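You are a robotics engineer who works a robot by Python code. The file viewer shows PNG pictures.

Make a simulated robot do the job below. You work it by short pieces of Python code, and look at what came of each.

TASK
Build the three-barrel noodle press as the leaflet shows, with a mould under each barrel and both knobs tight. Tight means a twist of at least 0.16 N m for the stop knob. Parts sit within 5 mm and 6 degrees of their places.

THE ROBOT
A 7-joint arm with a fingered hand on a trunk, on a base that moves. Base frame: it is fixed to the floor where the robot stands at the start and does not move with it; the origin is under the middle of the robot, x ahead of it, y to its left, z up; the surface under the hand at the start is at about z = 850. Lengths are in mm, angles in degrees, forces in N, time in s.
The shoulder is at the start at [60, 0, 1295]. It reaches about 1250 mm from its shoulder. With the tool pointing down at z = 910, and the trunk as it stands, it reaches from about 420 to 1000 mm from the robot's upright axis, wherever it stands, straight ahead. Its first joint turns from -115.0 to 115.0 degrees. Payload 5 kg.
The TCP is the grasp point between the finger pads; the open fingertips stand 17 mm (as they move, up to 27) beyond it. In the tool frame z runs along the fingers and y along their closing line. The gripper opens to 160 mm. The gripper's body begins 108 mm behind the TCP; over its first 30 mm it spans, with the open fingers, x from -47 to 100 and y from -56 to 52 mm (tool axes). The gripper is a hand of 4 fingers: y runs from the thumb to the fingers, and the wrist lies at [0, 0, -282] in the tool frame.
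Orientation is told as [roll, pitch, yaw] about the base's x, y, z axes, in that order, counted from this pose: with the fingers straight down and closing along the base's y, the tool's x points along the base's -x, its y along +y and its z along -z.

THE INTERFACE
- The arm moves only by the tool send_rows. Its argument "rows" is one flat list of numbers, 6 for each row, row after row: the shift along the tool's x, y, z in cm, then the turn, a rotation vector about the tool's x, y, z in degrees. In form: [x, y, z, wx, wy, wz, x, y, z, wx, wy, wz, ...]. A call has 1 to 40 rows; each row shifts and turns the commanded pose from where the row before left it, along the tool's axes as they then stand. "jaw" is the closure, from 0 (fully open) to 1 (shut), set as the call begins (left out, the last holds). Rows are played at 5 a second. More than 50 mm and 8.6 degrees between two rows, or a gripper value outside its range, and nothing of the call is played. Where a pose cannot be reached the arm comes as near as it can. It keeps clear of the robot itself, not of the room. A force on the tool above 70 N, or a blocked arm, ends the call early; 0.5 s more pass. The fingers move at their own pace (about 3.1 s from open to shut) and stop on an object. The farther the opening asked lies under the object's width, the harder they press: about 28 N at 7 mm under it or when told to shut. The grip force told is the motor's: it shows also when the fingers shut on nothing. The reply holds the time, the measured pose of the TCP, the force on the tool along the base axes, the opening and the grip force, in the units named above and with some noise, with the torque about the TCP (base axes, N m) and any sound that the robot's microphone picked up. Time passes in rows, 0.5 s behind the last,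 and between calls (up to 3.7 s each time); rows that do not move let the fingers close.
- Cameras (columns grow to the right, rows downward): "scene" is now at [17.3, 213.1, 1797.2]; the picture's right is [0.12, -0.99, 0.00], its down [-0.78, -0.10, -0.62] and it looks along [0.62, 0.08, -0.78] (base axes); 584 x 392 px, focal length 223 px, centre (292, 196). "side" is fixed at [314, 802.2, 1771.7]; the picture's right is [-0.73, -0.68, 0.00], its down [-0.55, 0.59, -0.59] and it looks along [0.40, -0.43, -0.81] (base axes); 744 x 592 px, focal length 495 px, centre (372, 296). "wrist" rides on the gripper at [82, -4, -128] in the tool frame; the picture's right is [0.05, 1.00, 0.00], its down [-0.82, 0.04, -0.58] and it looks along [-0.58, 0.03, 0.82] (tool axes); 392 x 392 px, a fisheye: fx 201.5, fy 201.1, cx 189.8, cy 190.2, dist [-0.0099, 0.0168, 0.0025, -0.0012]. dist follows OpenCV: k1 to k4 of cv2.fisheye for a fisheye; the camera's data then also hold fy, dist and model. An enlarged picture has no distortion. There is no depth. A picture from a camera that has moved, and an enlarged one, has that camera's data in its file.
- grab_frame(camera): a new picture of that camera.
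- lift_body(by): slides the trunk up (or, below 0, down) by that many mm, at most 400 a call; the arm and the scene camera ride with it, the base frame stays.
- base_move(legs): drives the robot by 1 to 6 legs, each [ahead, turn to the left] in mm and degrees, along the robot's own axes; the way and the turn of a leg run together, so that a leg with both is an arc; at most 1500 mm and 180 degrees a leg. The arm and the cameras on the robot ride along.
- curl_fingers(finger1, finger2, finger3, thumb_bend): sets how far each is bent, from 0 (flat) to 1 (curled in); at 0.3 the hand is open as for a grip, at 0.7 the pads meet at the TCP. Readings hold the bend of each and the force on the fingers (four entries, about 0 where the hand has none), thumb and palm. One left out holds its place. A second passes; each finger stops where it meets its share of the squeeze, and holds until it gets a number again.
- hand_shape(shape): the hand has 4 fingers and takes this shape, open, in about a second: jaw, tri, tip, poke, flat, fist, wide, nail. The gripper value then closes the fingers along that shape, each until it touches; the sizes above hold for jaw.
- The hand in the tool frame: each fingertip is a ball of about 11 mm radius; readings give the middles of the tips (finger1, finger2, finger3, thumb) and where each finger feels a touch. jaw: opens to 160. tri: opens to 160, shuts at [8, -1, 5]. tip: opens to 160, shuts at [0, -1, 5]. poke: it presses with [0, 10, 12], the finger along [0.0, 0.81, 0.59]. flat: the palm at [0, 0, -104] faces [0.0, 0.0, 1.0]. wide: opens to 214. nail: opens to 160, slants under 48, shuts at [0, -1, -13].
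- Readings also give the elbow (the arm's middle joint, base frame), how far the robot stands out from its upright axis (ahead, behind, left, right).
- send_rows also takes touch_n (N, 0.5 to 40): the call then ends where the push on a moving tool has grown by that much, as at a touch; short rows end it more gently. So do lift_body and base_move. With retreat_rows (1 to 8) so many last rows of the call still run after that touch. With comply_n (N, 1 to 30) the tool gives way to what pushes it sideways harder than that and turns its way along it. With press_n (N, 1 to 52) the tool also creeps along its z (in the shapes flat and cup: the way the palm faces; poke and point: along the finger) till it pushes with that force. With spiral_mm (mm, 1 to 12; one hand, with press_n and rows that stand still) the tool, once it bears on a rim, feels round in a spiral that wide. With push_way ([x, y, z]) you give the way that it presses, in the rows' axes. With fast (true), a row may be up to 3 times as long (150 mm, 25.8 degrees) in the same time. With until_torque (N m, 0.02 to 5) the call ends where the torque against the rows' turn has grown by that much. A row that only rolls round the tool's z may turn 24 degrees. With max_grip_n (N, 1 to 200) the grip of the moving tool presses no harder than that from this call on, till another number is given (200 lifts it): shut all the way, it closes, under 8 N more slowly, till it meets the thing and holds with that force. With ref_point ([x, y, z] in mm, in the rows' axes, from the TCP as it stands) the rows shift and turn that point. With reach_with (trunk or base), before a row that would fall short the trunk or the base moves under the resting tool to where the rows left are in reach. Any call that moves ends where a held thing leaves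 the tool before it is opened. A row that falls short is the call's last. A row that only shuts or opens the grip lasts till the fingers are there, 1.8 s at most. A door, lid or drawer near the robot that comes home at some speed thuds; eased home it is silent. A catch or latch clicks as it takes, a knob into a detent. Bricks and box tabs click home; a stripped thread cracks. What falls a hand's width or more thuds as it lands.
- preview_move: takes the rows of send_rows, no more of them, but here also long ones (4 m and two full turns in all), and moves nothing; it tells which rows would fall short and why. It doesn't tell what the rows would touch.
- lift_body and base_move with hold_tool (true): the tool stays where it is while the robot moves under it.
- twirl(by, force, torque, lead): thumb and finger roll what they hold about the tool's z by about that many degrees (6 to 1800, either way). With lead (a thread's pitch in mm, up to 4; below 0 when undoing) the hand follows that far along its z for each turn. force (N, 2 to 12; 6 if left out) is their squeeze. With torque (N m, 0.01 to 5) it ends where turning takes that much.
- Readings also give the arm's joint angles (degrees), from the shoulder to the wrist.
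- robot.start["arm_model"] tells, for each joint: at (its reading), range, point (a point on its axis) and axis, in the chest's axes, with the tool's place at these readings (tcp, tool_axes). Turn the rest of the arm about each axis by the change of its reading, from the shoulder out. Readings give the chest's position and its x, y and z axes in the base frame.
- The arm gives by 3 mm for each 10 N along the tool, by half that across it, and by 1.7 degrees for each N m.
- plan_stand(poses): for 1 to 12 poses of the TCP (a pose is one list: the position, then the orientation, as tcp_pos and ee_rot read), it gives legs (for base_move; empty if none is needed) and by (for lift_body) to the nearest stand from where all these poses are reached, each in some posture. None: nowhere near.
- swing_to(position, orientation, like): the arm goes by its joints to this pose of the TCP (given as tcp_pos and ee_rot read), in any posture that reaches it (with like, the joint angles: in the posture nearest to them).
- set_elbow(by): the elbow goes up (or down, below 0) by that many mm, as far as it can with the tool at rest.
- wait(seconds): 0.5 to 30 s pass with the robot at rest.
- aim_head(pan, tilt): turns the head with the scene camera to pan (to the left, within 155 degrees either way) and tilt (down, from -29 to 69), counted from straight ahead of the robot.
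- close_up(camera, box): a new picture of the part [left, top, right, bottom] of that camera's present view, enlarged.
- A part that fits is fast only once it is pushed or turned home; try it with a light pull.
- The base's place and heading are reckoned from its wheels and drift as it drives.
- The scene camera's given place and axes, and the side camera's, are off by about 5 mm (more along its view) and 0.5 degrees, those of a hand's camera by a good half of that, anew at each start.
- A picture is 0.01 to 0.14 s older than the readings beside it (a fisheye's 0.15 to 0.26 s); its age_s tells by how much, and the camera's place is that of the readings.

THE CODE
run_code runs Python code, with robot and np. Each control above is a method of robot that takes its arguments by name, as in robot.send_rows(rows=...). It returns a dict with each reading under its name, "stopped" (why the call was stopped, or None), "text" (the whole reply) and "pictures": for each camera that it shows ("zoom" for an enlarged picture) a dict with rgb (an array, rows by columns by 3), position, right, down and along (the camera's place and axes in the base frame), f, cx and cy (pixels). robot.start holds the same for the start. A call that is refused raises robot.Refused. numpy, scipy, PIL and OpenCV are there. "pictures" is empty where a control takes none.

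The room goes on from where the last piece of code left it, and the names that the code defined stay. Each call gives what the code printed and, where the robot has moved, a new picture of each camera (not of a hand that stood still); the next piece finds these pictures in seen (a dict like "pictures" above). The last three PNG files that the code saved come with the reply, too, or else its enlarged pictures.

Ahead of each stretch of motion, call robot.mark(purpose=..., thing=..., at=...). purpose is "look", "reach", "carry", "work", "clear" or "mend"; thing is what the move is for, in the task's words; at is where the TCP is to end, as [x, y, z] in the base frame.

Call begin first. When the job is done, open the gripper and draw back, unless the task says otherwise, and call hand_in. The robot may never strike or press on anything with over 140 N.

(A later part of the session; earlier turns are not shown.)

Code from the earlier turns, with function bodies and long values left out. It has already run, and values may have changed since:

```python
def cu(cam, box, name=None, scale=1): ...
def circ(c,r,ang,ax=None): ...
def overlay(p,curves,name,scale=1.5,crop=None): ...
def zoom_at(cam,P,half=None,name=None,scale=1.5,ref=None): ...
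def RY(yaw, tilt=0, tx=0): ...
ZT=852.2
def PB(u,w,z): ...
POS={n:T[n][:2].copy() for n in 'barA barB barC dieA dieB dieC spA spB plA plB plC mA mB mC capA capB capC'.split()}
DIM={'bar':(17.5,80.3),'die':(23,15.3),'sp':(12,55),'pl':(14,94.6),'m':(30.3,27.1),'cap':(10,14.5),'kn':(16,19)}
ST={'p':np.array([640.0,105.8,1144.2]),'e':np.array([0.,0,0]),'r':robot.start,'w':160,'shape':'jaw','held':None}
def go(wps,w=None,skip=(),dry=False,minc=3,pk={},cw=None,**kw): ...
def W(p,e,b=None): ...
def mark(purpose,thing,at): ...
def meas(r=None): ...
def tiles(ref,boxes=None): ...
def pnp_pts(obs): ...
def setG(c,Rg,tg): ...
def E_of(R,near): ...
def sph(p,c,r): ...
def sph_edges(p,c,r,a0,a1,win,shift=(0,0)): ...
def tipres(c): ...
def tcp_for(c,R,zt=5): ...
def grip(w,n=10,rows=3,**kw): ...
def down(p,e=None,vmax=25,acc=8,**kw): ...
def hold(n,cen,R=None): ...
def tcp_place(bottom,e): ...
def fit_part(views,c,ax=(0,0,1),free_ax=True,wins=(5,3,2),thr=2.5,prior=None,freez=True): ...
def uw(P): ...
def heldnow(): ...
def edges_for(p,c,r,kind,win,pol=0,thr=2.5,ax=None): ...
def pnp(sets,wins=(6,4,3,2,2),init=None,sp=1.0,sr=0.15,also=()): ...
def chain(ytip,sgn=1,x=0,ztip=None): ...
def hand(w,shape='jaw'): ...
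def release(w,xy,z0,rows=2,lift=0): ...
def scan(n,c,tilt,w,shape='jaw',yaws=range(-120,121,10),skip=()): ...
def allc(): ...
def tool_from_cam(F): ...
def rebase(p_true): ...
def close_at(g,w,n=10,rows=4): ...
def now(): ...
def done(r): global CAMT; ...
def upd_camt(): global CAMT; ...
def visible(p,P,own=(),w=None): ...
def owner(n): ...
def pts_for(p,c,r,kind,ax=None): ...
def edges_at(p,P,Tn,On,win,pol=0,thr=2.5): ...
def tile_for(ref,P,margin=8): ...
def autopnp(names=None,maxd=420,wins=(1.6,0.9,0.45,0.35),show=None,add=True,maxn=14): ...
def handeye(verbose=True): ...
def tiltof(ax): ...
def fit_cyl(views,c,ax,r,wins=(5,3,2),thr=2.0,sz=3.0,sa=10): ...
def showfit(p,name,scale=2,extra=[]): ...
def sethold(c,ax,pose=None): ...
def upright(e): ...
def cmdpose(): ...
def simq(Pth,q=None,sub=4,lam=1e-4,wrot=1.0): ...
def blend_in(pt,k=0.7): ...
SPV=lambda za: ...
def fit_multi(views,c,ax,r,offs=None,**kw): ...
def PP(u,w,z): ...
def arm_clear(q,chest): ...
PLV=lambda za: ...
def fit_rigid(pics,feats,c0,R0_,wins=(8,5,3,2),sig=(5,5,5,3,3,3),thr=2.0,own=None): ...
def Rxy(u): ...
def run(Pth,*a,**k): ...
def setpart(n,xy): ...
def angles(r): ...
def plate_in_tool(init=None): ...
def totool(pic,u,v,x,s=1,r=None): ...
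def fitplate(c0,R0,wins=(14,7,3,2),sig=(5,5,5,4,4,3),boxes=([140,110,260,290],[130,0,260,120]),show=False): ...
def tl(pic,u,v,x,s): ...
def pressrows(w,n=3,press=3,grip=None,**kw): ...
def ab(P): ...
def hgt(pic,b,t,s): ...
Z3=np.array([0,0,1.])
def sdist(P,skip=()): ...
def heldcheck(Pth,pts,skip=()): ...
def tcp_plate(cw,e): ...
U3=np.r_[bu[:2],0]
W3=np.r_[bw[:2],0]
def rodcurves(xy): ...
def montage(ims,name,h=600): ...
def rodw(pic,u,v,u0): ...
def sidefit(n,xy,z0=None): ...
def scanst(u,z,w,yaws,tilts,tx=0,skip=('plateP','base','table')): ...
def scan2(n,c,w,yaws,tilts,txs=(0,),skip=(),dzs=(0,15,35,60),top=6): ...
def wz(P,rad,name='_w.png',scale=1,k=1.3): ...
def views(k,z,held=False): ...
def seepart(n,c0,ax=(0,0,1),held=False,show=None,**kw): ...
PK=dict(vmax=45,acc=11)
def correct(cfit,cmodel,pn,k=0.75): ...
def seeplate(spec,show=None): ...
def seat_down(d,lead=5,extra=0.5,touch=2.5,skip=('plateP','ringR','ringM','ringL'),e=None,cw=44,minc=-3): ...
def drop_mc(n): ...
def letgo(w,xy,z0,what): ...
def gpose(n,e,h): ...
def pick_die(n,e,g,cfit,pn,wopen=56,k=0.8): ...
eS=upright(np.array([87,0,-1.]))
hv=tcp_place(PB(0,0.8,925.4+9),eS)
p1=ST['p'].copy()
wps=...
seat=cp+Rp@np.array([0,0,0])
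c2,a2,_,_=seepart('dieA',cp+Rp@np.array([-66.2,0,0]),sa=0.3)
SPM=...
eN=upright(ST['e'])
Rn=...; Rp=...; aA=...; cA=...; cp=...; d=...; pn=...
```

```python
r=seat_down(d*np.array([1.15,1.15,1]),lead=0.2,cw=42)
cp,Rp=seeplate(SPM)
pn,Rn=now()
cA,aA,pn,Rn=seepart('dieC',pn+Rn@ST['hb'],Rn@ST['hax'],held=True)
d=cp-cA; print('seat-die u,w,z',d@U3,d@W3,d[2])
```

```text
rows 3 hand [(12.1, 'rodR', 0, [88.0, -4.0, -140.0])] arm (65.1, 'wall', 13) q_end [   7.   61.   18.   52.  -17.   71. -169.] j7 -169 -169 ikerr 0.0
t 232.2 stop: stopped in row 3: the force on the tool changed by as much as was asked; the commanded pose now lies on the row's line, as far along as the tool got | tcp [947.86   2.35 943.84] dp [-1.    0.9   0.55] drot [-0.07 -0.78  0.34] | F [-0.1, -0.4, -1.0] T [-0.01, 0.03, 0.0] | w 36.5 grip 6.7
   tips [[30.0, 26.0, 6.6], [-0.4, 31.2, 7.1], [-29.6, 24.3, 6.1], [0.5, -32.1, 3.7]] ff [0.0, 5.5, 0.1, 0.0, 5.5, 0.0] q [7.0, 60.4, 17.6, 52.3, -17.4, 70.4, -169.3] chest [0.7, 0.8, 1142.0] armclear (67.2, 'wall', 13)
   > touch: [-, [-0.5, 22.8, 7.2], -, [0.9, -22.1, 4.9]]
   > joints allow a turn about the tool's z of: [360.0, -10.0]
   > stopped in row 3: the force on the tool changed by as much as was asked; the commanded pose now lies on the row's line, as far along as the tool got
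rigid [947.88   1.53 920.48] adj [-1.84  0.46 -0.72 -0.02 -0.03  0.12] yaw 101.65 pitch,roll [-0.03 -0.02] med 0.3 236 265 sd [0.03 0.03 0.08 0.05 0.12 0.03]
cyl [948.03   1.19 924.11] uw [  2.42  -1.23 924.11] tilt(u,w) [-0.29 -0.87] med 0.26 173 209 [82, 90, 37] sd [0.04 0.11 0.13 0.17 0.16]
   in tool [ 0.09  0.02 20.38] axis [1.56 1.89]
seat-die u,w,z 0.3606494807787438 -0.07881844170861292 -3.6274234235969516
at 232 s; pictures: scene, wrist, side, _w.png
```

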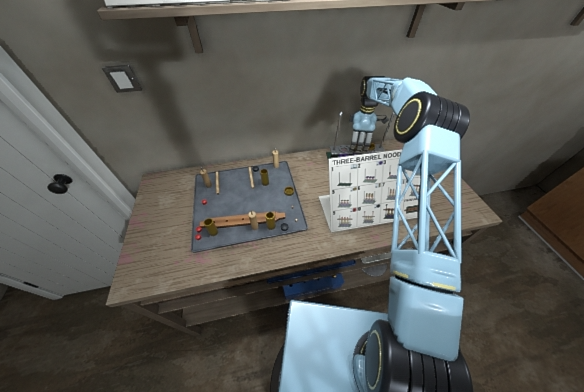

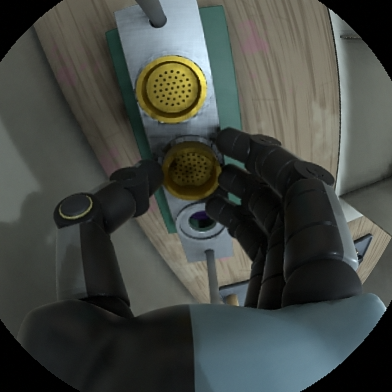

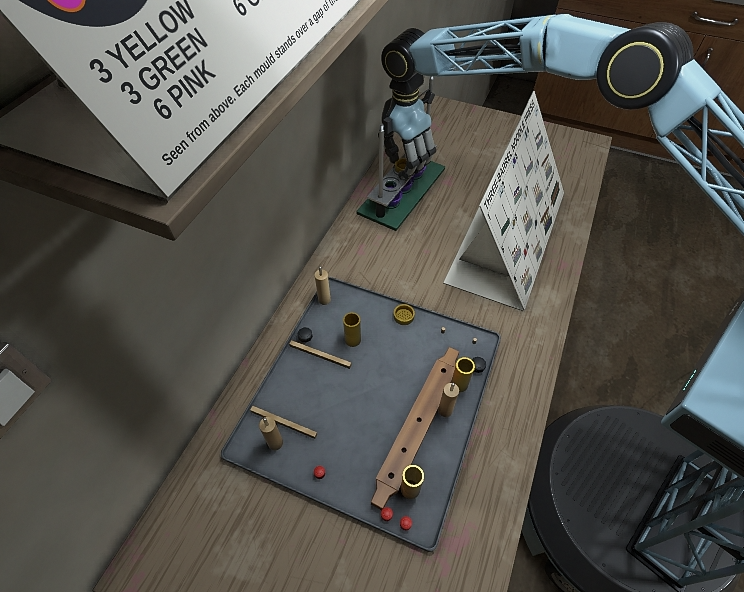

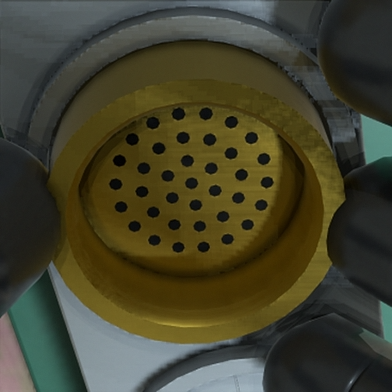

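```python
zA=cu('wrist',[155,128,230,203],'a.png',2.5)
zs1=zoom_at('side',PB(0,0,928),half=16,name='sl.png',scale=1.5)
overlay(zA,[circ(cp+Z3*4.2,23.85,np.arange(0,360,4.)),circ(cp+Z3*4.2,27.5,np.arange(0,360,4.)),circ(cA,23,np.arange(0,360,4.),aA)],'b.png',2.5)
```

```text
at 232 s; pictures: a.png, sl.png, b.png
```

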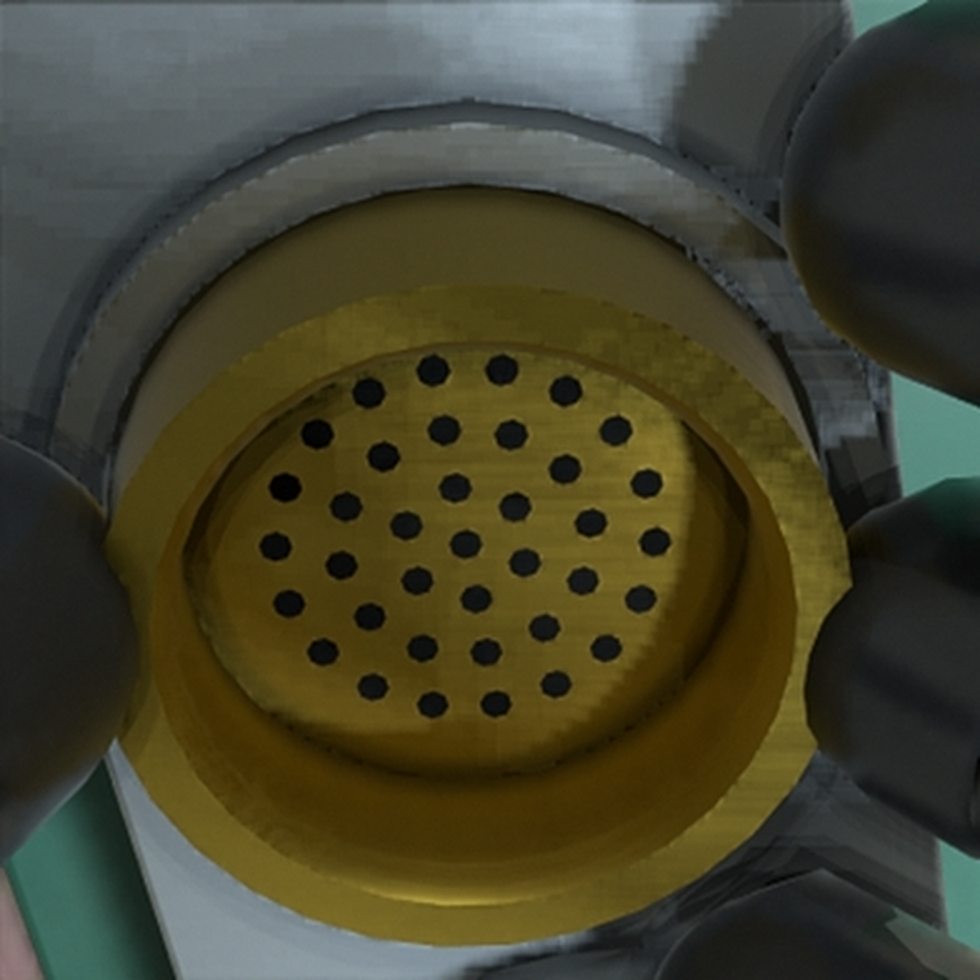

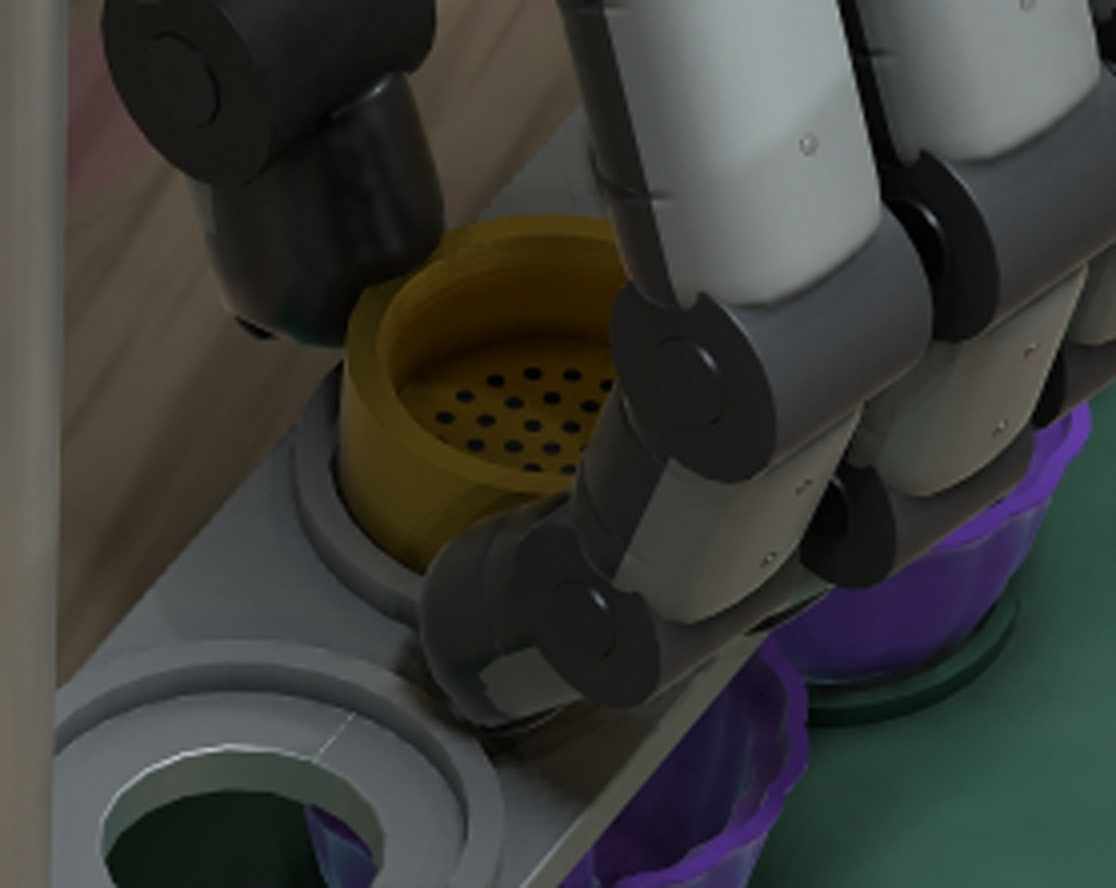

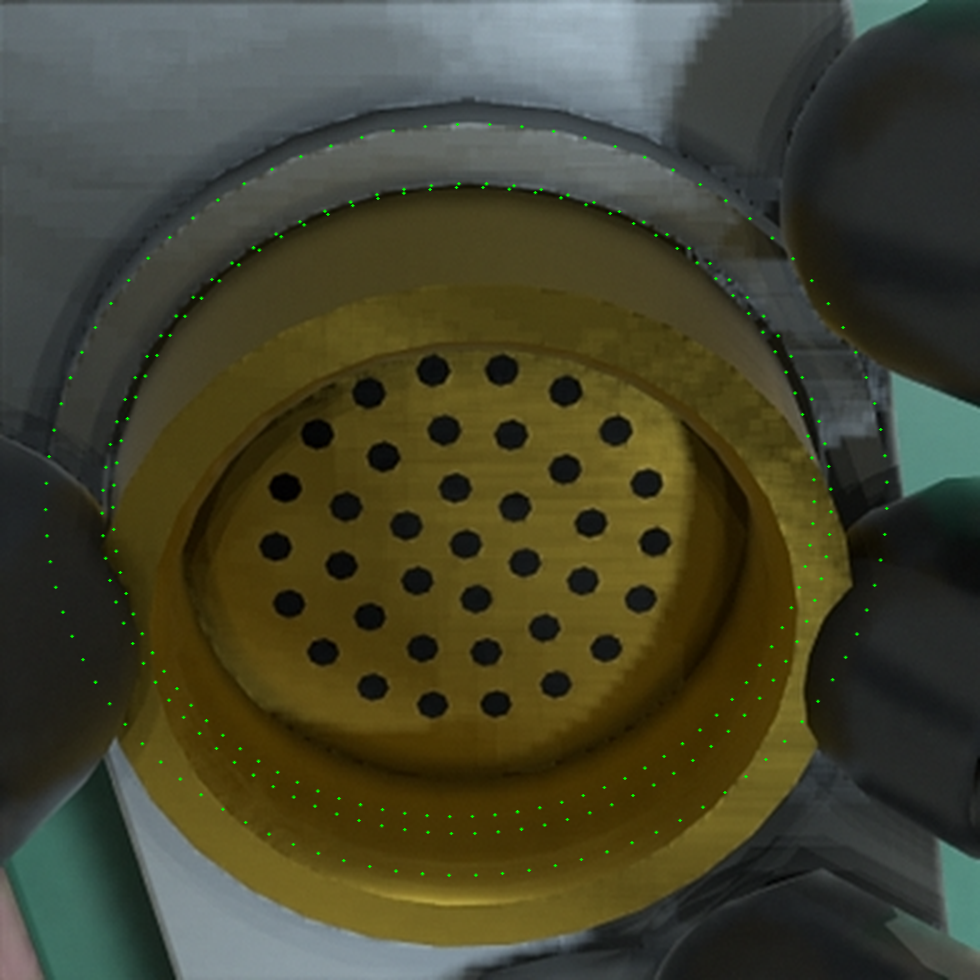

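```python
r=letgo(56,PB(0,0.8,0)[:2],921.2,'die')
cp,Rp=seeplate(SPM)
cA,aA,pn,Rn=seepart('dieC',cp+Z3*1.5,held=True)
d=cp-cA; print('seat-die u,w,z',d@U3,d@W3,d[2])
zs1=zoom_at('side',PB(0,0,928),half=16,name='sl.png',scale=1)
```

```text
opened 56.3 [0.0, 0.0, 0.0, 0.0, 0.0, 0.1]
rigid [949.83   1.   921.18] adj [-1.89  1.93 -0.02 -0.29 -0.09  0.41] yaw 101.95 pitch,roll [-0.31 -0.03] med 0.34 234 264 sd [0.03 0.04 0.09 0.06 0.12 0.03]
cyl [948.93   1.85 920.71] uw [  2.88  -0.22 920.71] tilt(u,w) [-0.69  0.1 ] med 0.25 188 208 [82, 89, 37] sd [0.05 0.1  0.13 0.18 0.15]
   in tool [-0.53  0.83 23.87] axis [1.8  0.86]
seat-die u,w,z -1.0197982437224573 0.7115987012334036 0.47410757876059506
at 234 s; pictures: scene, wrist, side, _w.png, sl.png
```

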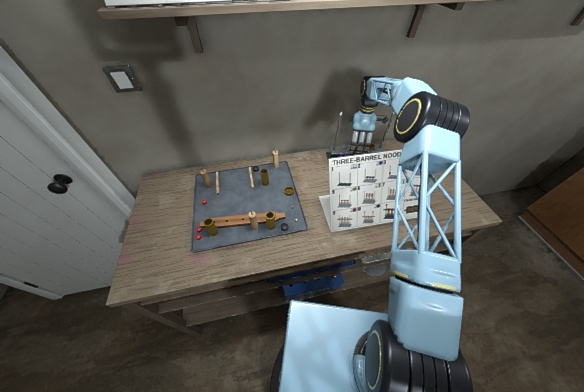

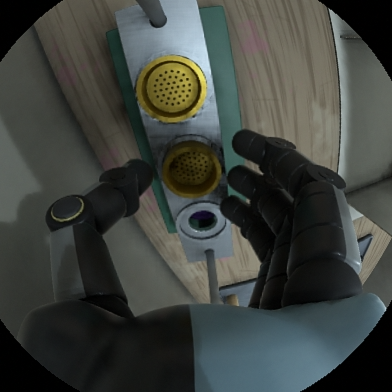

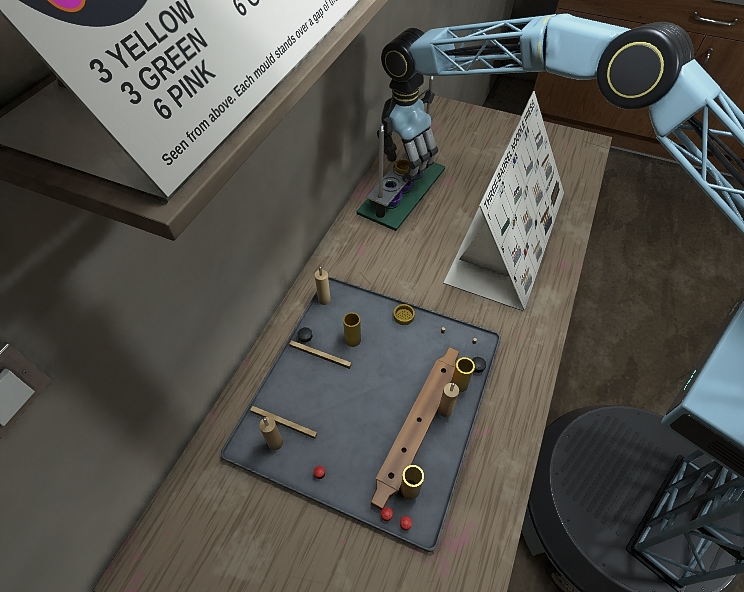

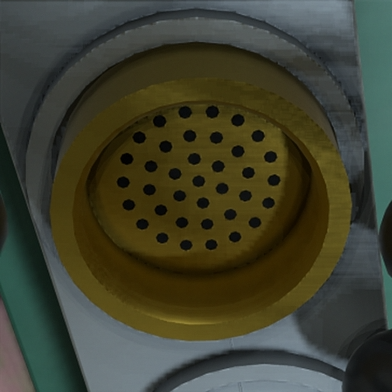

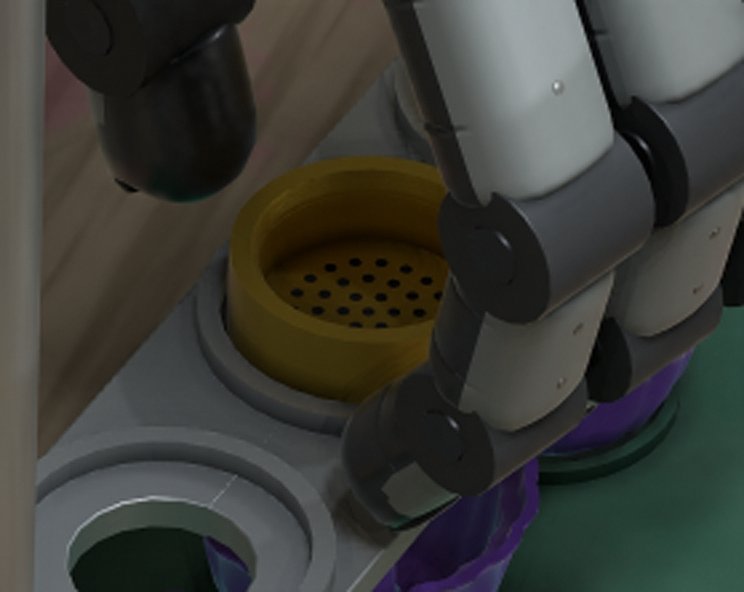

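```python
eB=np.array([90.5,4.5,-1.]); gB=gpose('dieB',eB,21.3)
p1=ST['p'].copy()
wps=[W(p1+Z3*38,ST['e'],18),W(PB(8,-108,992),(87,0,-1),60),W(PB(262,-112,995),(88,2,-1),60),W(gB+Z3*95+U3*6,eB,45),W(gB+Z3*30,eB)]
mark('reach','die',gB+Z3*30)
r=go(wps,w=56,skip=('dieC',),pk=PK,still=3,minc=3)
if r: cB_,aB_,pn,Rn=seepart('dieB',np.r_[POS['dieB'][:2],ZT],sa=0.3)
```

```text
rows 17 hand [(5.1, 'plateP', 0, [-36.0, 37.0, 18.0]), (6.7, 'ringL', 0, [-36.0, 37.0, 18.0]), (12.9, 'rodR', 1, [88.0, -4.0, -140.0]), (20.5, 'leafback', 16, [88.0, -4.0, -140.0])] arm (66.3, 'wall', 13) q_end [  -9.   41.   22.  100.  -15.   41. -144.] j7 -169 -144 ikerr 0.0001
t 237.9 stop: None | tcp [675.68 308.62 898.44] dp [-2.13 -0.6  -5.06] drot [-0.44 -0.67  0.47] | F [0.4, -0.2, -0.4] T [0.01, -0.03, -0.01] | w 56.3 grip 0.0
   tips [[30.0, 37.7, 6.9], [-0.2, 37.4, 6.9], [-29.4, 38.0, 6.2], [0.3, -41.9, 3.8]] ff [0.0, 0.1, 0.0, 0.1, 0.0, 0.0] q [-8.8, 41.1, 22.0, 100.1, -16.1, 40.6, -143.4] chest [0.4, 1.0, 1142.9] armclear (99.4, 'leaf', 11)
   > mean force: [-0.02, -0.24, -0.31]
   > joints allow a turn about the tool's z of: [360.0, -60.0]
cyl [676.77 311.7  852.63] uw [ 360.9  -204.93  852.63] tilt(u,w) [0.13 0.16] med 0.22 210 215 [89, 89, 37] sd [0.04 0.08 0.11 0.14 0.12]
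   in tool [ 0.79 -0.63 46.63] axis [-4.32  0.26]
at 238 s; pictures: scene, wrist, side, _w.png
```

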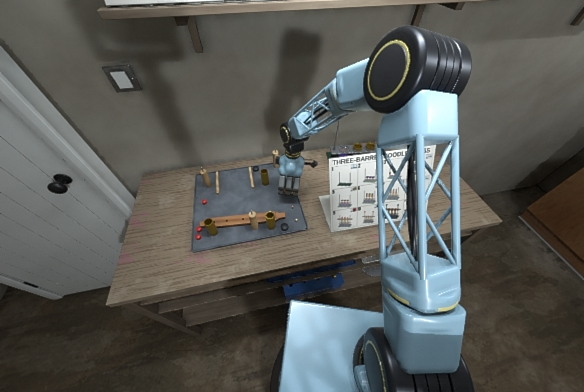

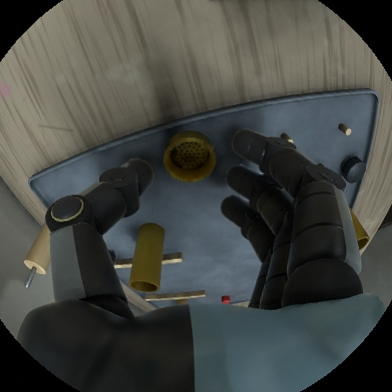

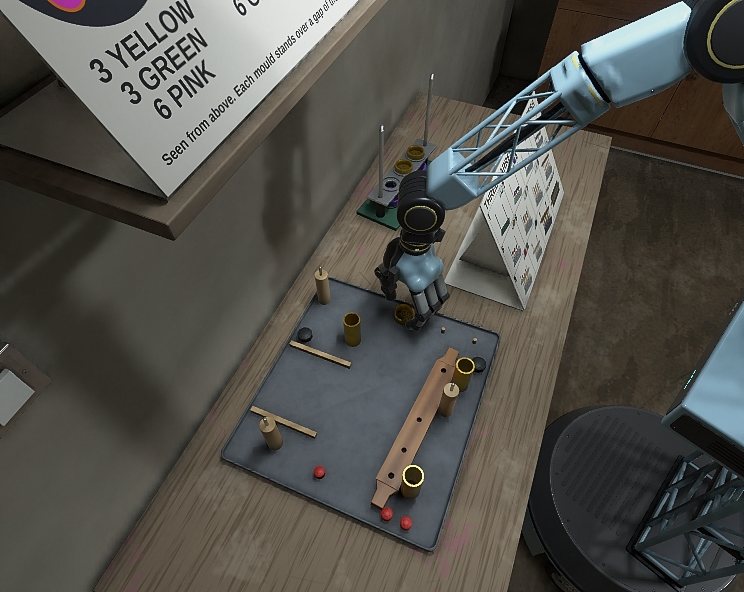

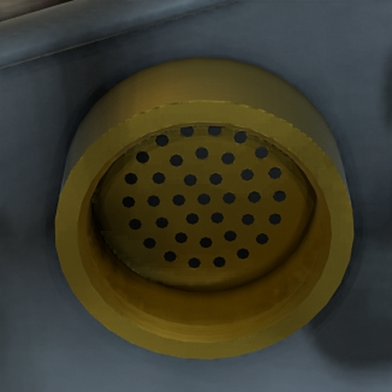

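```python
r=pick_die('dieB',eB,gB,cB_,pn,wopen=54,k=0.95)
if r:
    pn,Rn=now(); cC,aC,pn,Rn=seepart('dieB',np.r_[POS['dieB'][:2],ZT],held=True); sethold(cC,aC,(pn,Rn))
```

```text
true-cmd [ 0.14 -2.21 -4.73]
rows 5 hand [(-0.3, 'table', 4, [36.0, 36.0, 18.0]), (8.8, 'rim0', 2, [30.0, 37.0, 6.0])] arm (88.1, 'leaf', 11) q_end [  -9.   44.   21.  100.  -16.   39. -143.] j7 -144 -143 ikerr 0.0
t 239.2 stop: None | tcp [673.34 310.74 875.35] dp [-4.48  1.52  1.85] drot [-0.44 -0.57  0.47] | F [0.5, -0.3, 0.2] T [-0.01, 0.05, 0.0] | w 54.8 grip 0.0
   tips [[30.6, 36.9, 6.0], [-0.5, 36.2, 7.6], [-30.1, 37.1, 6.2], [-0.4, -40.7, 4.2]] ff [0.1, 0.1, 0.1, 0.1, 0.0, 0.0] q [-9.5, 43.1, 21.3, 100.1, -17.1, 38.7, -142.6] chest [0.5, 1.0, 1142.9] armclear (90.9, 'leaf', 11)
   > joints allow a turn about the tool's z of: [360.0, -60.0]
cyl [675.53 311.36 850.38] uw [ 360.81 -206.2   850.38] tilt(u,w) [0.16 0.06] med 0.24 192 209 [82, 90, 37] sd [0.04 0.09 0.12 0.13 0.13]
   in tool [ 1.52 -1.29 23.88] axis [-4.21  0.43]
true-cmd [-0.68  0.2   2.64]
t 240.5 stop: None | tcp [676.53 310.34 873.54] dp [-1.15  1.08 -0.49] drot [-0.44 -0.57  0.37] | F [0.4, 1.2, 1.7] T [-0.03, 0.03, 0.02] | w 42.1 grip 7.5
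   tips [[30.3, 31.3, 5.6], [0.3, 30.4, 5.9], [-30.2, 26.7, 5.0], [-1.0, -32.7, 3.4]] ff [1.1, 3.7, 0.0, 0.1, 4.0, 0.0] q [-9.5, 43.3, 21.3, 99.9, -17.2, 38.6, -142.6] chest [0.4, 1.0, 1142.9] armclear (91.1, 'leaf', 11)
   > mean force: [-0.25, -0.03, 1.77]
   > touch: [[37.1, 29.0, 18.0], [1.0, 22.9, 5.9], -, [-2.0, -22.3, 4.1]]
   > joints allow a turn about the tool's z of: [360.0, -60.0]
cyl [675.86 309.5  852.28] uw [ 358.93 -206.26  852.28] tilt(u,w) [0.13 0.19] med 0.23 190 208 [82, 89, 37] sd [0.04 0.09 0.11 0.14 0.13]
   in tool [ 0.66 -0.29 21.15] axis [-4.2   0.38]
at 241 s; pictures: scene, wrist, side, _w.png
```

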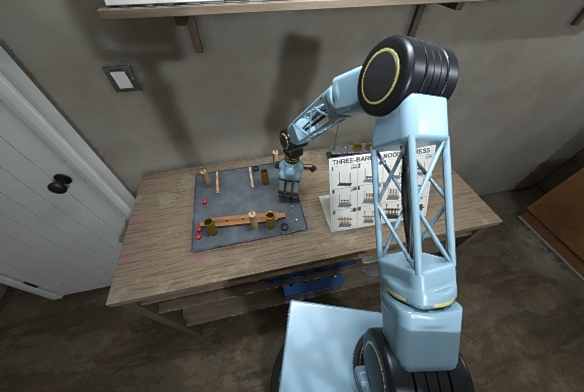

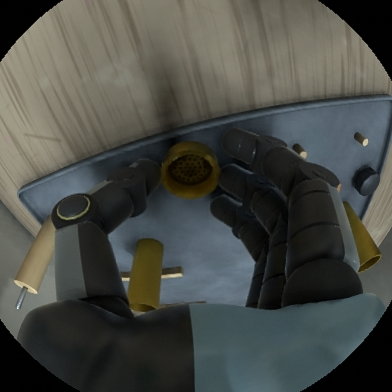

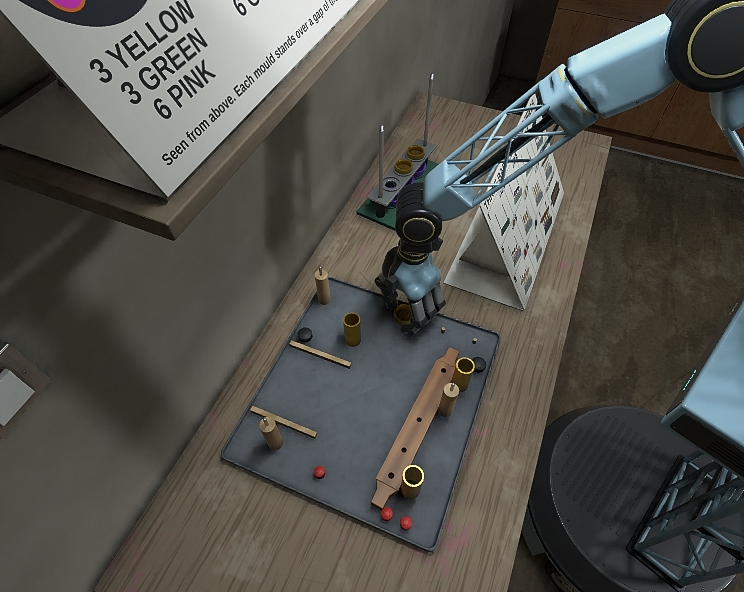

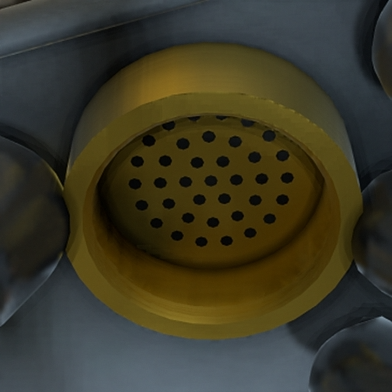

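```python
eS=np.array([93,4.7,-1.0])
hv=tcp_place(PB(66.2-1.5,0.8,925.4+10),eS)
p1=ST['p'].copy()
wps=[W(p1+Z3*95+U3*5,ST['e'],45),W(PB(262,-112,995),(91,4.5,-1),60),W(PB(55,-108,992),eS,55),W(hv+Z3*20-W3*10-U3*2,eS,14),W(hv,eS)]
mark('carry','die',hv)
r=go(wps,cw=42,pk=PK,still=3,skip=('table',),minc=4)
SPL=[(66.2,[(4.2,23.85,[(-40,40)]),(0.0,27.5,[(-40,40)])]),(0,[(4.2,27.5,'all')])]
if r:
    cp,Rp=seeplate(SPL,show='fp.png')
    pn,Rn=now()
    cA,aA,pn,Rn=seepart('dieB',pn+Rn@ST['hb'],Rn@ST['hax'],held=True); sethold(cA,aA,(pn,Rn))
    seat=cp+Rp@np.array([66.2,0,0]); d=seat-cA; print('seat-die u,w,z',d@U3,d@W3,d[2])
    c2,a2,_,_=seepart('dieC',cp,sa=0.3); print('dieC-seat',(c2-cp)@U3,(c2-cp)@W3,(c2-cp)[2])
```

```text
rows 16 hand [(4.4, 'rim0', 0, [30.0, 31.0, 6.0]), (9.4, 'rodL', 15, [-38.0, 14.0, -120.0]), (22.0, 'leafback', 2, [88.0, -4.0, -140.0])] arm (68.9, 'wall', 13) q_end [   8.   59.   24.   56.  -17.   69. -172.] j7 -172 -143 ikerr 0.0002
t 244.5 stop: None | tcp [935.68  63.17 960.82] dp [-2.02  1.62  4.29] drot [ 0.1  -0.67  0.06] | F [0.0, 0.0, -0.8] T [0.01, 0.01, 0.01] | w 37.7 grip 7.1
   tips [[29.5, 28.5, 6.2], [0.8, 31.5, 7.3], [-30.2, 25.3, 5.7], [0.1, -31.6, 3.7]] ff [0.1, 4.9, 0.1, 0.0, 4.7, 0.1] q [10.0, 59.2, 28.5, 56.3, -21.1, 69.2, -169.9] chest [-0.3, 0.6, 1142.2] armclear (72.5, 'wall', 13)
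   > mean force: [0.2, -0.23, -1.38]
   > touch: [-, [0.9, 23.5, 7.5], -, [-1.7, -22.0, 3.7]]
   > joints allow a turn about the tool's z of: [360.0, -10.0]
rigid [948.09   1.87 920.91] adj [-1.63  0.8  -0.29  0.07  0.01  0.04] yaw 101.58 pitch,roll [ 0.07 -0.  ] med 0.52 96 143 sd [0.05 0.04 0.15 0.14 0.15 0.09]
cyl [935.48  64.3  939.28] uw [ 66.77  -0.91 939.28] tilt(u,w) [-0.39 -1.11] med 0.25 189 205 [78, 90, 37] sd [0.04 0.09 0.11 0.15 0.13]
   in tool [ 0.72  0.8  21.32] axis [-4.07  1.43]
seat-die u,w,z 2.5033518877602403 -0.1766103005956347 -18.295363511954406
cyl [947.58   1.87 921.41] uw [  3.18  -1.54 921.41] tilt(u,w) [-0.04  0.07] med 0.2 191 217 [90, 90, 37] sd [0.05 0.04 0.1  0.23 0.15]
   in tool [64.97 -7.87 34.01] axis [-4.58  0.32]
dieC-seat 0.10670652795313655 -0.5019383973606818 0.5020984402993918
at 245 s; pictures: scene, wrist, side, fp.png, _w.png
```

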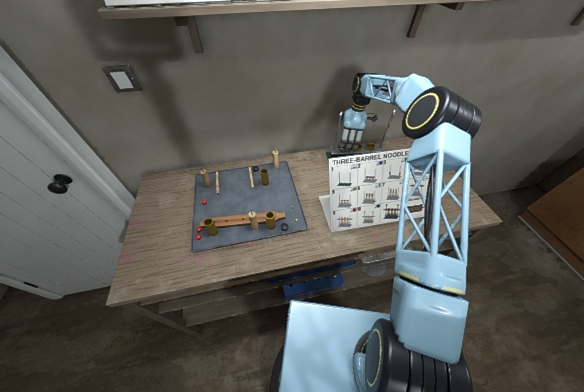

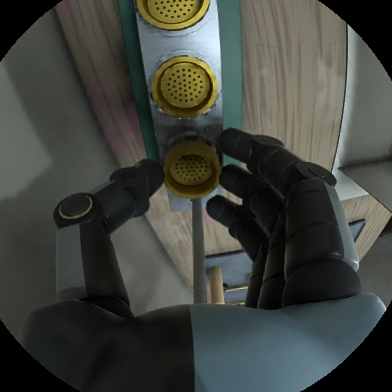

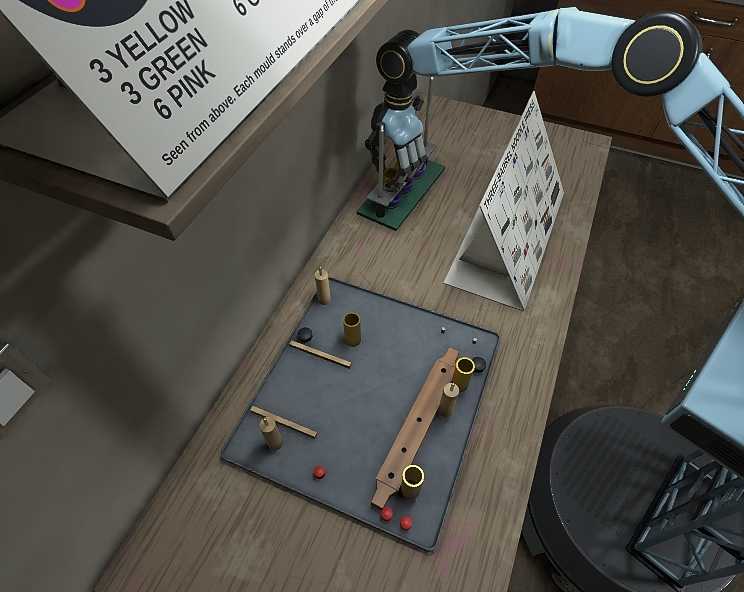

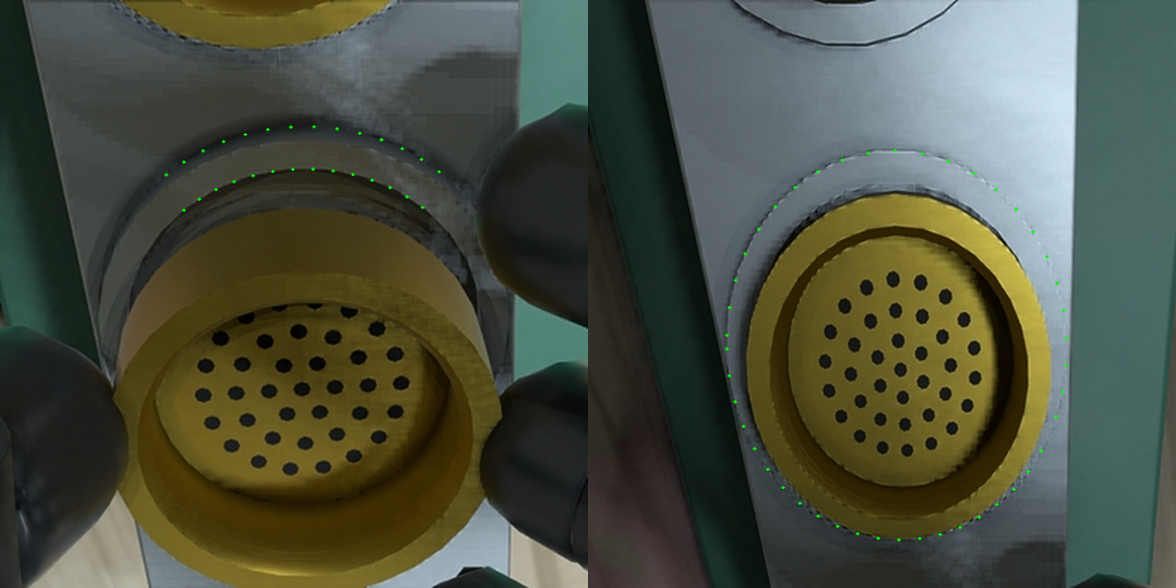

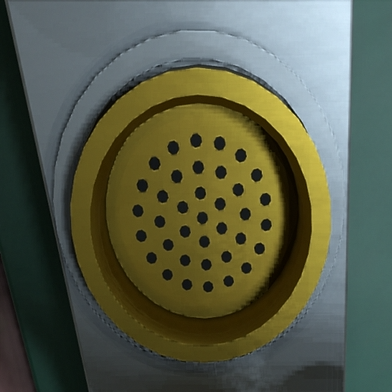

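```python
p1=ST['p'].copy()
r=go([W(p1+np.r_[d[:2],d[2]+6.2],ST['e'])],cw=42,pk=dict(vmax=6,acc=3),skip=('plateP','ringL'),minc=1,still=1)
def meas_seat(spec,u,n):
    cp,Rp=seeplate(spec); pn,Rn=now()
    cA,aA,pn,Rn=seepart(n,pn+Rn@ST['hb'],Rn@ST['hax'],held=True); sethold(cA,aA,(pn,Rn))
    d=cp+Rp@np.array([u,0,0])-cA; print('seat-die u,w,z',np.round([d@U3,d@W3,d[2]],2)); return d
d=meas_seat(SPL,66.2,'dieB')
if np.linalg.norm(d[:2])<2 and -9<d[2]<-4:
    r=seat_down(d,lead=0.5,cw=42)
    d=meas_seat(SPL,66.2,'dieB')
zs1=zoom_at('side',PB(66.2,0,928),half=16,name='sl.png',scale=1)
```

```text
rows 4 hand [(7.1, 'rodL', 3, [-38.0, 14.0, -120.0])] arm (69.5, 'wall', 13) q_end [  10.   61.   28.   56.  -21.   69. -170.] j7 -170 -170 ikerr 0.0
t 245.6 stop: None | tcp [936.06  66.68 947.33] dp [-0.97  2.71  2.89] drot [ 0.1  -0.67  0.06] | F [0.3, -0.4, -1.7] T [0.0, 0.02, -0.02] | w 37.7 grip 7.4
   tips [[29.5, 28.5, 6.2], [0.8, 31.5, 7.3], [-30.2, 25.3, 5.7], [0.1, -31.6, 3.7]] ff [0.1, 4.9, 0.0, 0.0, 4.8, 0.1] q [9.8, 59.9, 28.4, 56.5, -21.3, 68.3, -169.7] chest [-0.3, 0.6, 1142.2] armclear (71.1, 'wall', 13)
   > touch: [-, [0.5, 24.4, 7.0], -, [-2.7, -22.2, 5.5]]
   > joints allow a turn about the tool's z of: [360.0, -10.0]
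rigid [946.94   1.54 920.56] adj [-2.78  0.47 -0.64  0.06  0.01  0.04] yaw 101.58 pitch,roll [ 0.06 -0.01] med 0.46 99 143 sd [0.05 0.04 0.14 0.14 0.15 0.1 ]
cyl [934.88  66.85 926.2 ] uw [ 69.38  -0.99 926.2 ] tilt(u,w) [-0.46 -1.19] med 0.23 195 209 [82, 90, 37] sd [0.04 0.09 0.11 0.15 0.12]
   in tool [ 0.58  0.75 21.63] axis [-3.99  1.42]
seat-die u,w,z [-0.2  -1.29 -5.57]
rows 4 hand [(7.2, 'rodL', 0, [-38.0, 14.0, -120.0])] arm (65.0, 'rodL', 13) q_end [  10.   61.   28.   57.  -21.   68. -170.] j7 -170 -170 ikerr 0.0
t 247.3 stop: stopped in row 5: the force on the tool changed by as much as was asked; the commanded pose now lies on the row's line, as far along as the tool got | tcp [935.95  66.48 942.43] dp [-0.97  1.    1.  ] drot [ 0.1  -0.67  0.06] | F [-0.2, 0.3, 1.9] T [-0.03, 0.05, 0.0] | w 37.7 grip 6.9
   tips [[29.5, 28.5, 6.2], [0.8, 31.5, 7.3], [-30.2, 25.3, 5.7], [0.1, -31.6, 3.7]] ff [0.0, 5.5, 0.0, 0.1, 5.2, 0.1] q [9.8, 60.0, 28.3, 56.9, -21.3, 67.9, -169.6] chest [-0.4, 0.6, 1142.2] armclear (70.0, 'rodL', 13)
   > touch: [-, [2.2, 23.5, 7.3], -, [-2.2, -22.0, 4.0]]
   > joints allow a turn about the tool's z of: [360.0, -10.0]
   > stopped in row 5: the force on the tool changed by as much as was asked; the commanded pose now lies on the row's line, as far along as the tool got
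rigid [947.67   1.83 920.14] adj [-2.05  0.76 -1.06  0.01  0.01  0.05] yaw 101.59 pitch,roll [0.01 0.01] med 0.52 93 143 sd [0.05 0.04 0.14 0.14 0.15 0.1 ]
cyl [934.09  67.07 921.24] uw [ 69.75  -1.72 921.24] tilt(u,w) [0.27 0.02] med 0.26 184 209 [82, 90, 37] sd [0.04 0.1  0.12 0.15 0.13]
   in tool [ 0.78  0.97 21.16] axis [-4.81  0.5 ]
seat-die u,w,z [-0.44  0.2  -1.1 ]
at 247 s; pictures: scene, wrist, side, _w.png, sl.png
```

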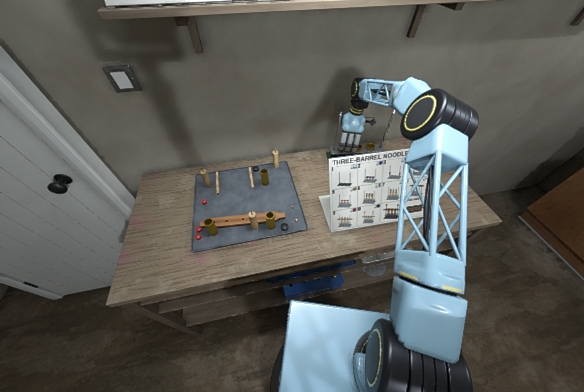

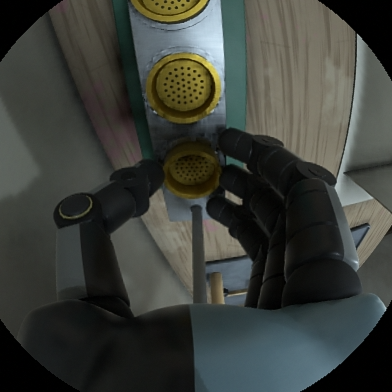

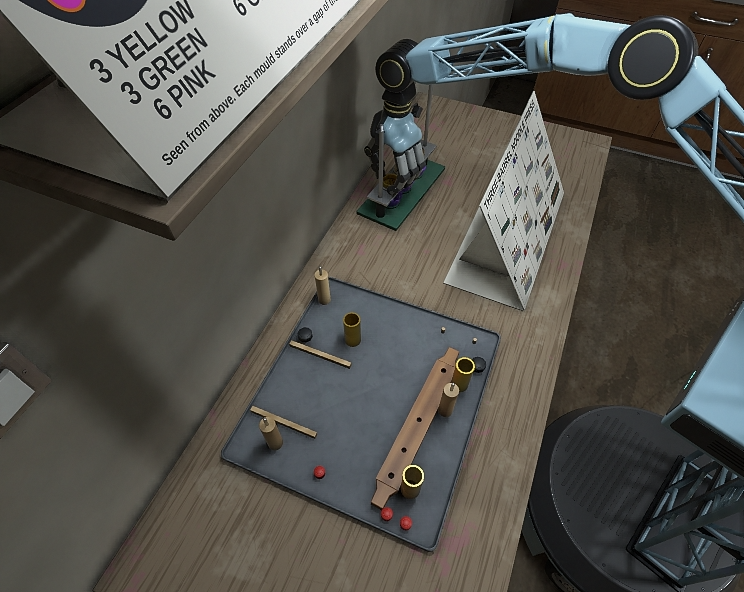

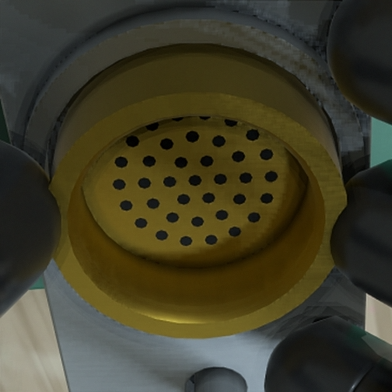

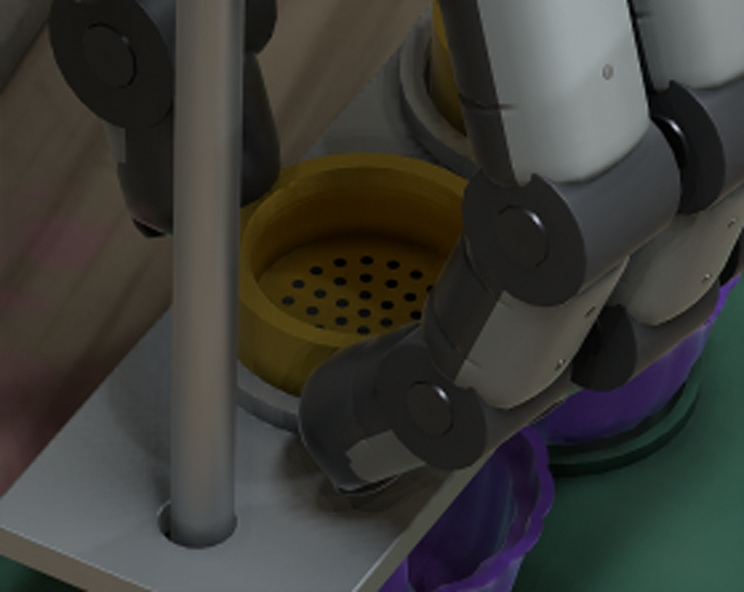

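```python
for n in ['barA','barB','barC']: scan(n,np.r_[POS[n][:2],ZT+70],5.5,50,yaws=range(-105,136,15))
for n in ['plA','plB','plC']: scan(n,np.r_[POS[n][:2],ZT+94.6+12],0,25,yaws=range(-105,136,15))
held=ST['held']
scanst(66.2,924+70,46,range(80,105,5),(3,5,7))
scanst(0,924+70,46,list(range(70,100,5))+list(range(-85,-50,5)),(0,3))
scanst(-66.2,924+70,46,range(-90,-60,5),(3,5,7))
```

```text
barA 5.5 jaw -105:42 -90:39 -75:37 -60:42 -45:41 -30:40 -15:40 0:41 15:44 30:48 45:47 60:46 75:41 90:42 105:50 120:56 135:57 
barB 5.5 jaw -105:31 -90:36 -75:24 -60:12 -45:-0plB -30:-14plB -15:-19plB 0:-9plB 15:-11plB 30:-13plB 45:-13plB 60:-6plB 75:5plB 90:16 105:28 120:33 135:29 
barC 5.5 jaw -105:36 -90:36 -75:36 -60:36 -45:38 -30:39 -15:38 0:38 15:41 30:42 45:41 60:41 75:41 90:41 105:41 120:41 135:41 
plA 0 jaw -105:6wall -90:6wall -75:10 -60:8 -45:5wall -30:7wall -15:13 0:23 15:24 30:24 45:21 60:16 75:16 90:10 105:7wall 120:7wall 135:12 
plB 0 jaw -105:14 -90:17 -75:24 -60:34 -45:35 -30:30 -15:26 0:24 15:23 30:24 45:27 60:32 75:37 90:30 105:21 120:15 135:14 
plC 0 jaw -105:65 -90:65 -75:69 -60:67 -45:64 -30:66 -15:72 0:82 15:82 30:82 45:80 60:75 75:75 90:70 105:66 120:67 135:72 
u 66.2 tilt 3 80:1rodL 85:2rodL 90:3rodL 95:4rodL 100:4rodL 
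u 66.2 tilt 5 80:5rodL 85:6 90:8 95:9 100:8 
u 66.2 tilt 7 80:8 85:11 90:12 95:13 100:13 
u 0 tilt 0 70:35 75:28 80:21 85:15 90:11 95:8 -85:8 -80:7 -75:8 -70:12 -65:17 -60:23 -55:30 
u 0 tilt 3 70:33 75:25 80:17 85:10 90:4rodR 95:-1rodR -85:-1rodL -80:-2rodL -75:0rodL -70:5rodL -65:12 -60:19 -55:27 
u -66.2 tilt 3 -90:3rodR -85:4rodR -80:4rodR -75:4rodR -70:5rodR -65:3rodR 
u -66.2 tilt 5 -90:8 -85:9 -80:8 -75:8 -70:9 -65:7 
u -66.2 tilt 7 -90:12 -85:13 -80:13 -75:13 -70:13 -65:12
at 247 s; pictures: none, as the robot has not moved
```

```python
r=letgo(56,PB(66.2,0.8,0)[:2],921.2,'die')
def gtop(n,e,depth):
    r_,h_=DIM[n[:-1]]; return tcp_for(np.r_[POS[n][:2],ZT+h_-depth],RY(*e))
eG=np.array([93,6,0.]); gG=gtop('barA',eG,10)
p1=ST['p'].copy()
wps=[W(p1+Z3*38-U3*3,ST['e'],18),W(PB(58,-108,995),(93,5,-1),55),W(PB(262,-112,1005),eG,60),W(gG+Z3*70-U3*10,eG,35),W(gG+Z3*32,eG)]
mark('reach','barrel',gG+Z3*32)
r=go(wps,w=54,skip=('dieB',),pk=PK,still=2,minc=3)
if r: c_,a_,pn,Rn=seepart('barA',np.r_[POS['barA'][:2],ZT],sa=0.3,show='fit.png')
```

```text
opened 55.1 [0.0, 0.0, 0.0, 0.0, 0.1, 0.1]
rows 16 hand [(5.0, 'ringL', 0, [0.0, 37.0, 6.0]), (5.9, 'rodL', 0, [-38.0, 14.0, -120.0]), (18.2, 'barA', 15, [0.0, 37.0, 6.0]), (41.8, 'leafback', 7, [30.0, 62.0, -56.0])] arm (69.1, 'wall', 13) q_end [ -13.   47.   30.   83.  -20.   53. -137.] j7 -170 -137 ikerr 0.0001
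t 252.5 stop: None | tcp [716.49 430.14 958.16] dp [-2.71  0.86 -1.31] drot [-0.   -0.67  0.04] | F [0.2, -1.1, 0.5] T [0.03, 0.0, 0.0] | w 54.1 grip 0.0
   tips [[29.8, 37.4, 5.9], [-0.3, 37.5, 5.1], [-29.9, 37.7, 7.1], [0.1, -40.1, 4.7]] ff [0.1, 0.1, 0.0, 0.0, 0.1, 0.0] q [-12.4, 46.6, 30.2, 83.5, -21.5, 52.1, -136.7] chest [0.4, 0.4, 1143.8] armclear (149.9, 'shelf', 5)
   > mean force: [-0.49, 0.39, 0.09]
   > joints allow a turn about the tool's z of: [360.0, -60.0]
cyl [717.96 431.12 851.6 ] uw [ 469.67 -140.68  851.6 ] tilt(u,w) [-0.21  0.03] med 0.12 274 281 [90, 90, 60, 41] sd [0.06 0.08 0.16 0.05 0.06]
   in tool [ 10.61   0.79 105.28] axis [-5.8  -0.74]
at 252 s; pictures: scene, wrist, side, _w.png, fit.png
```

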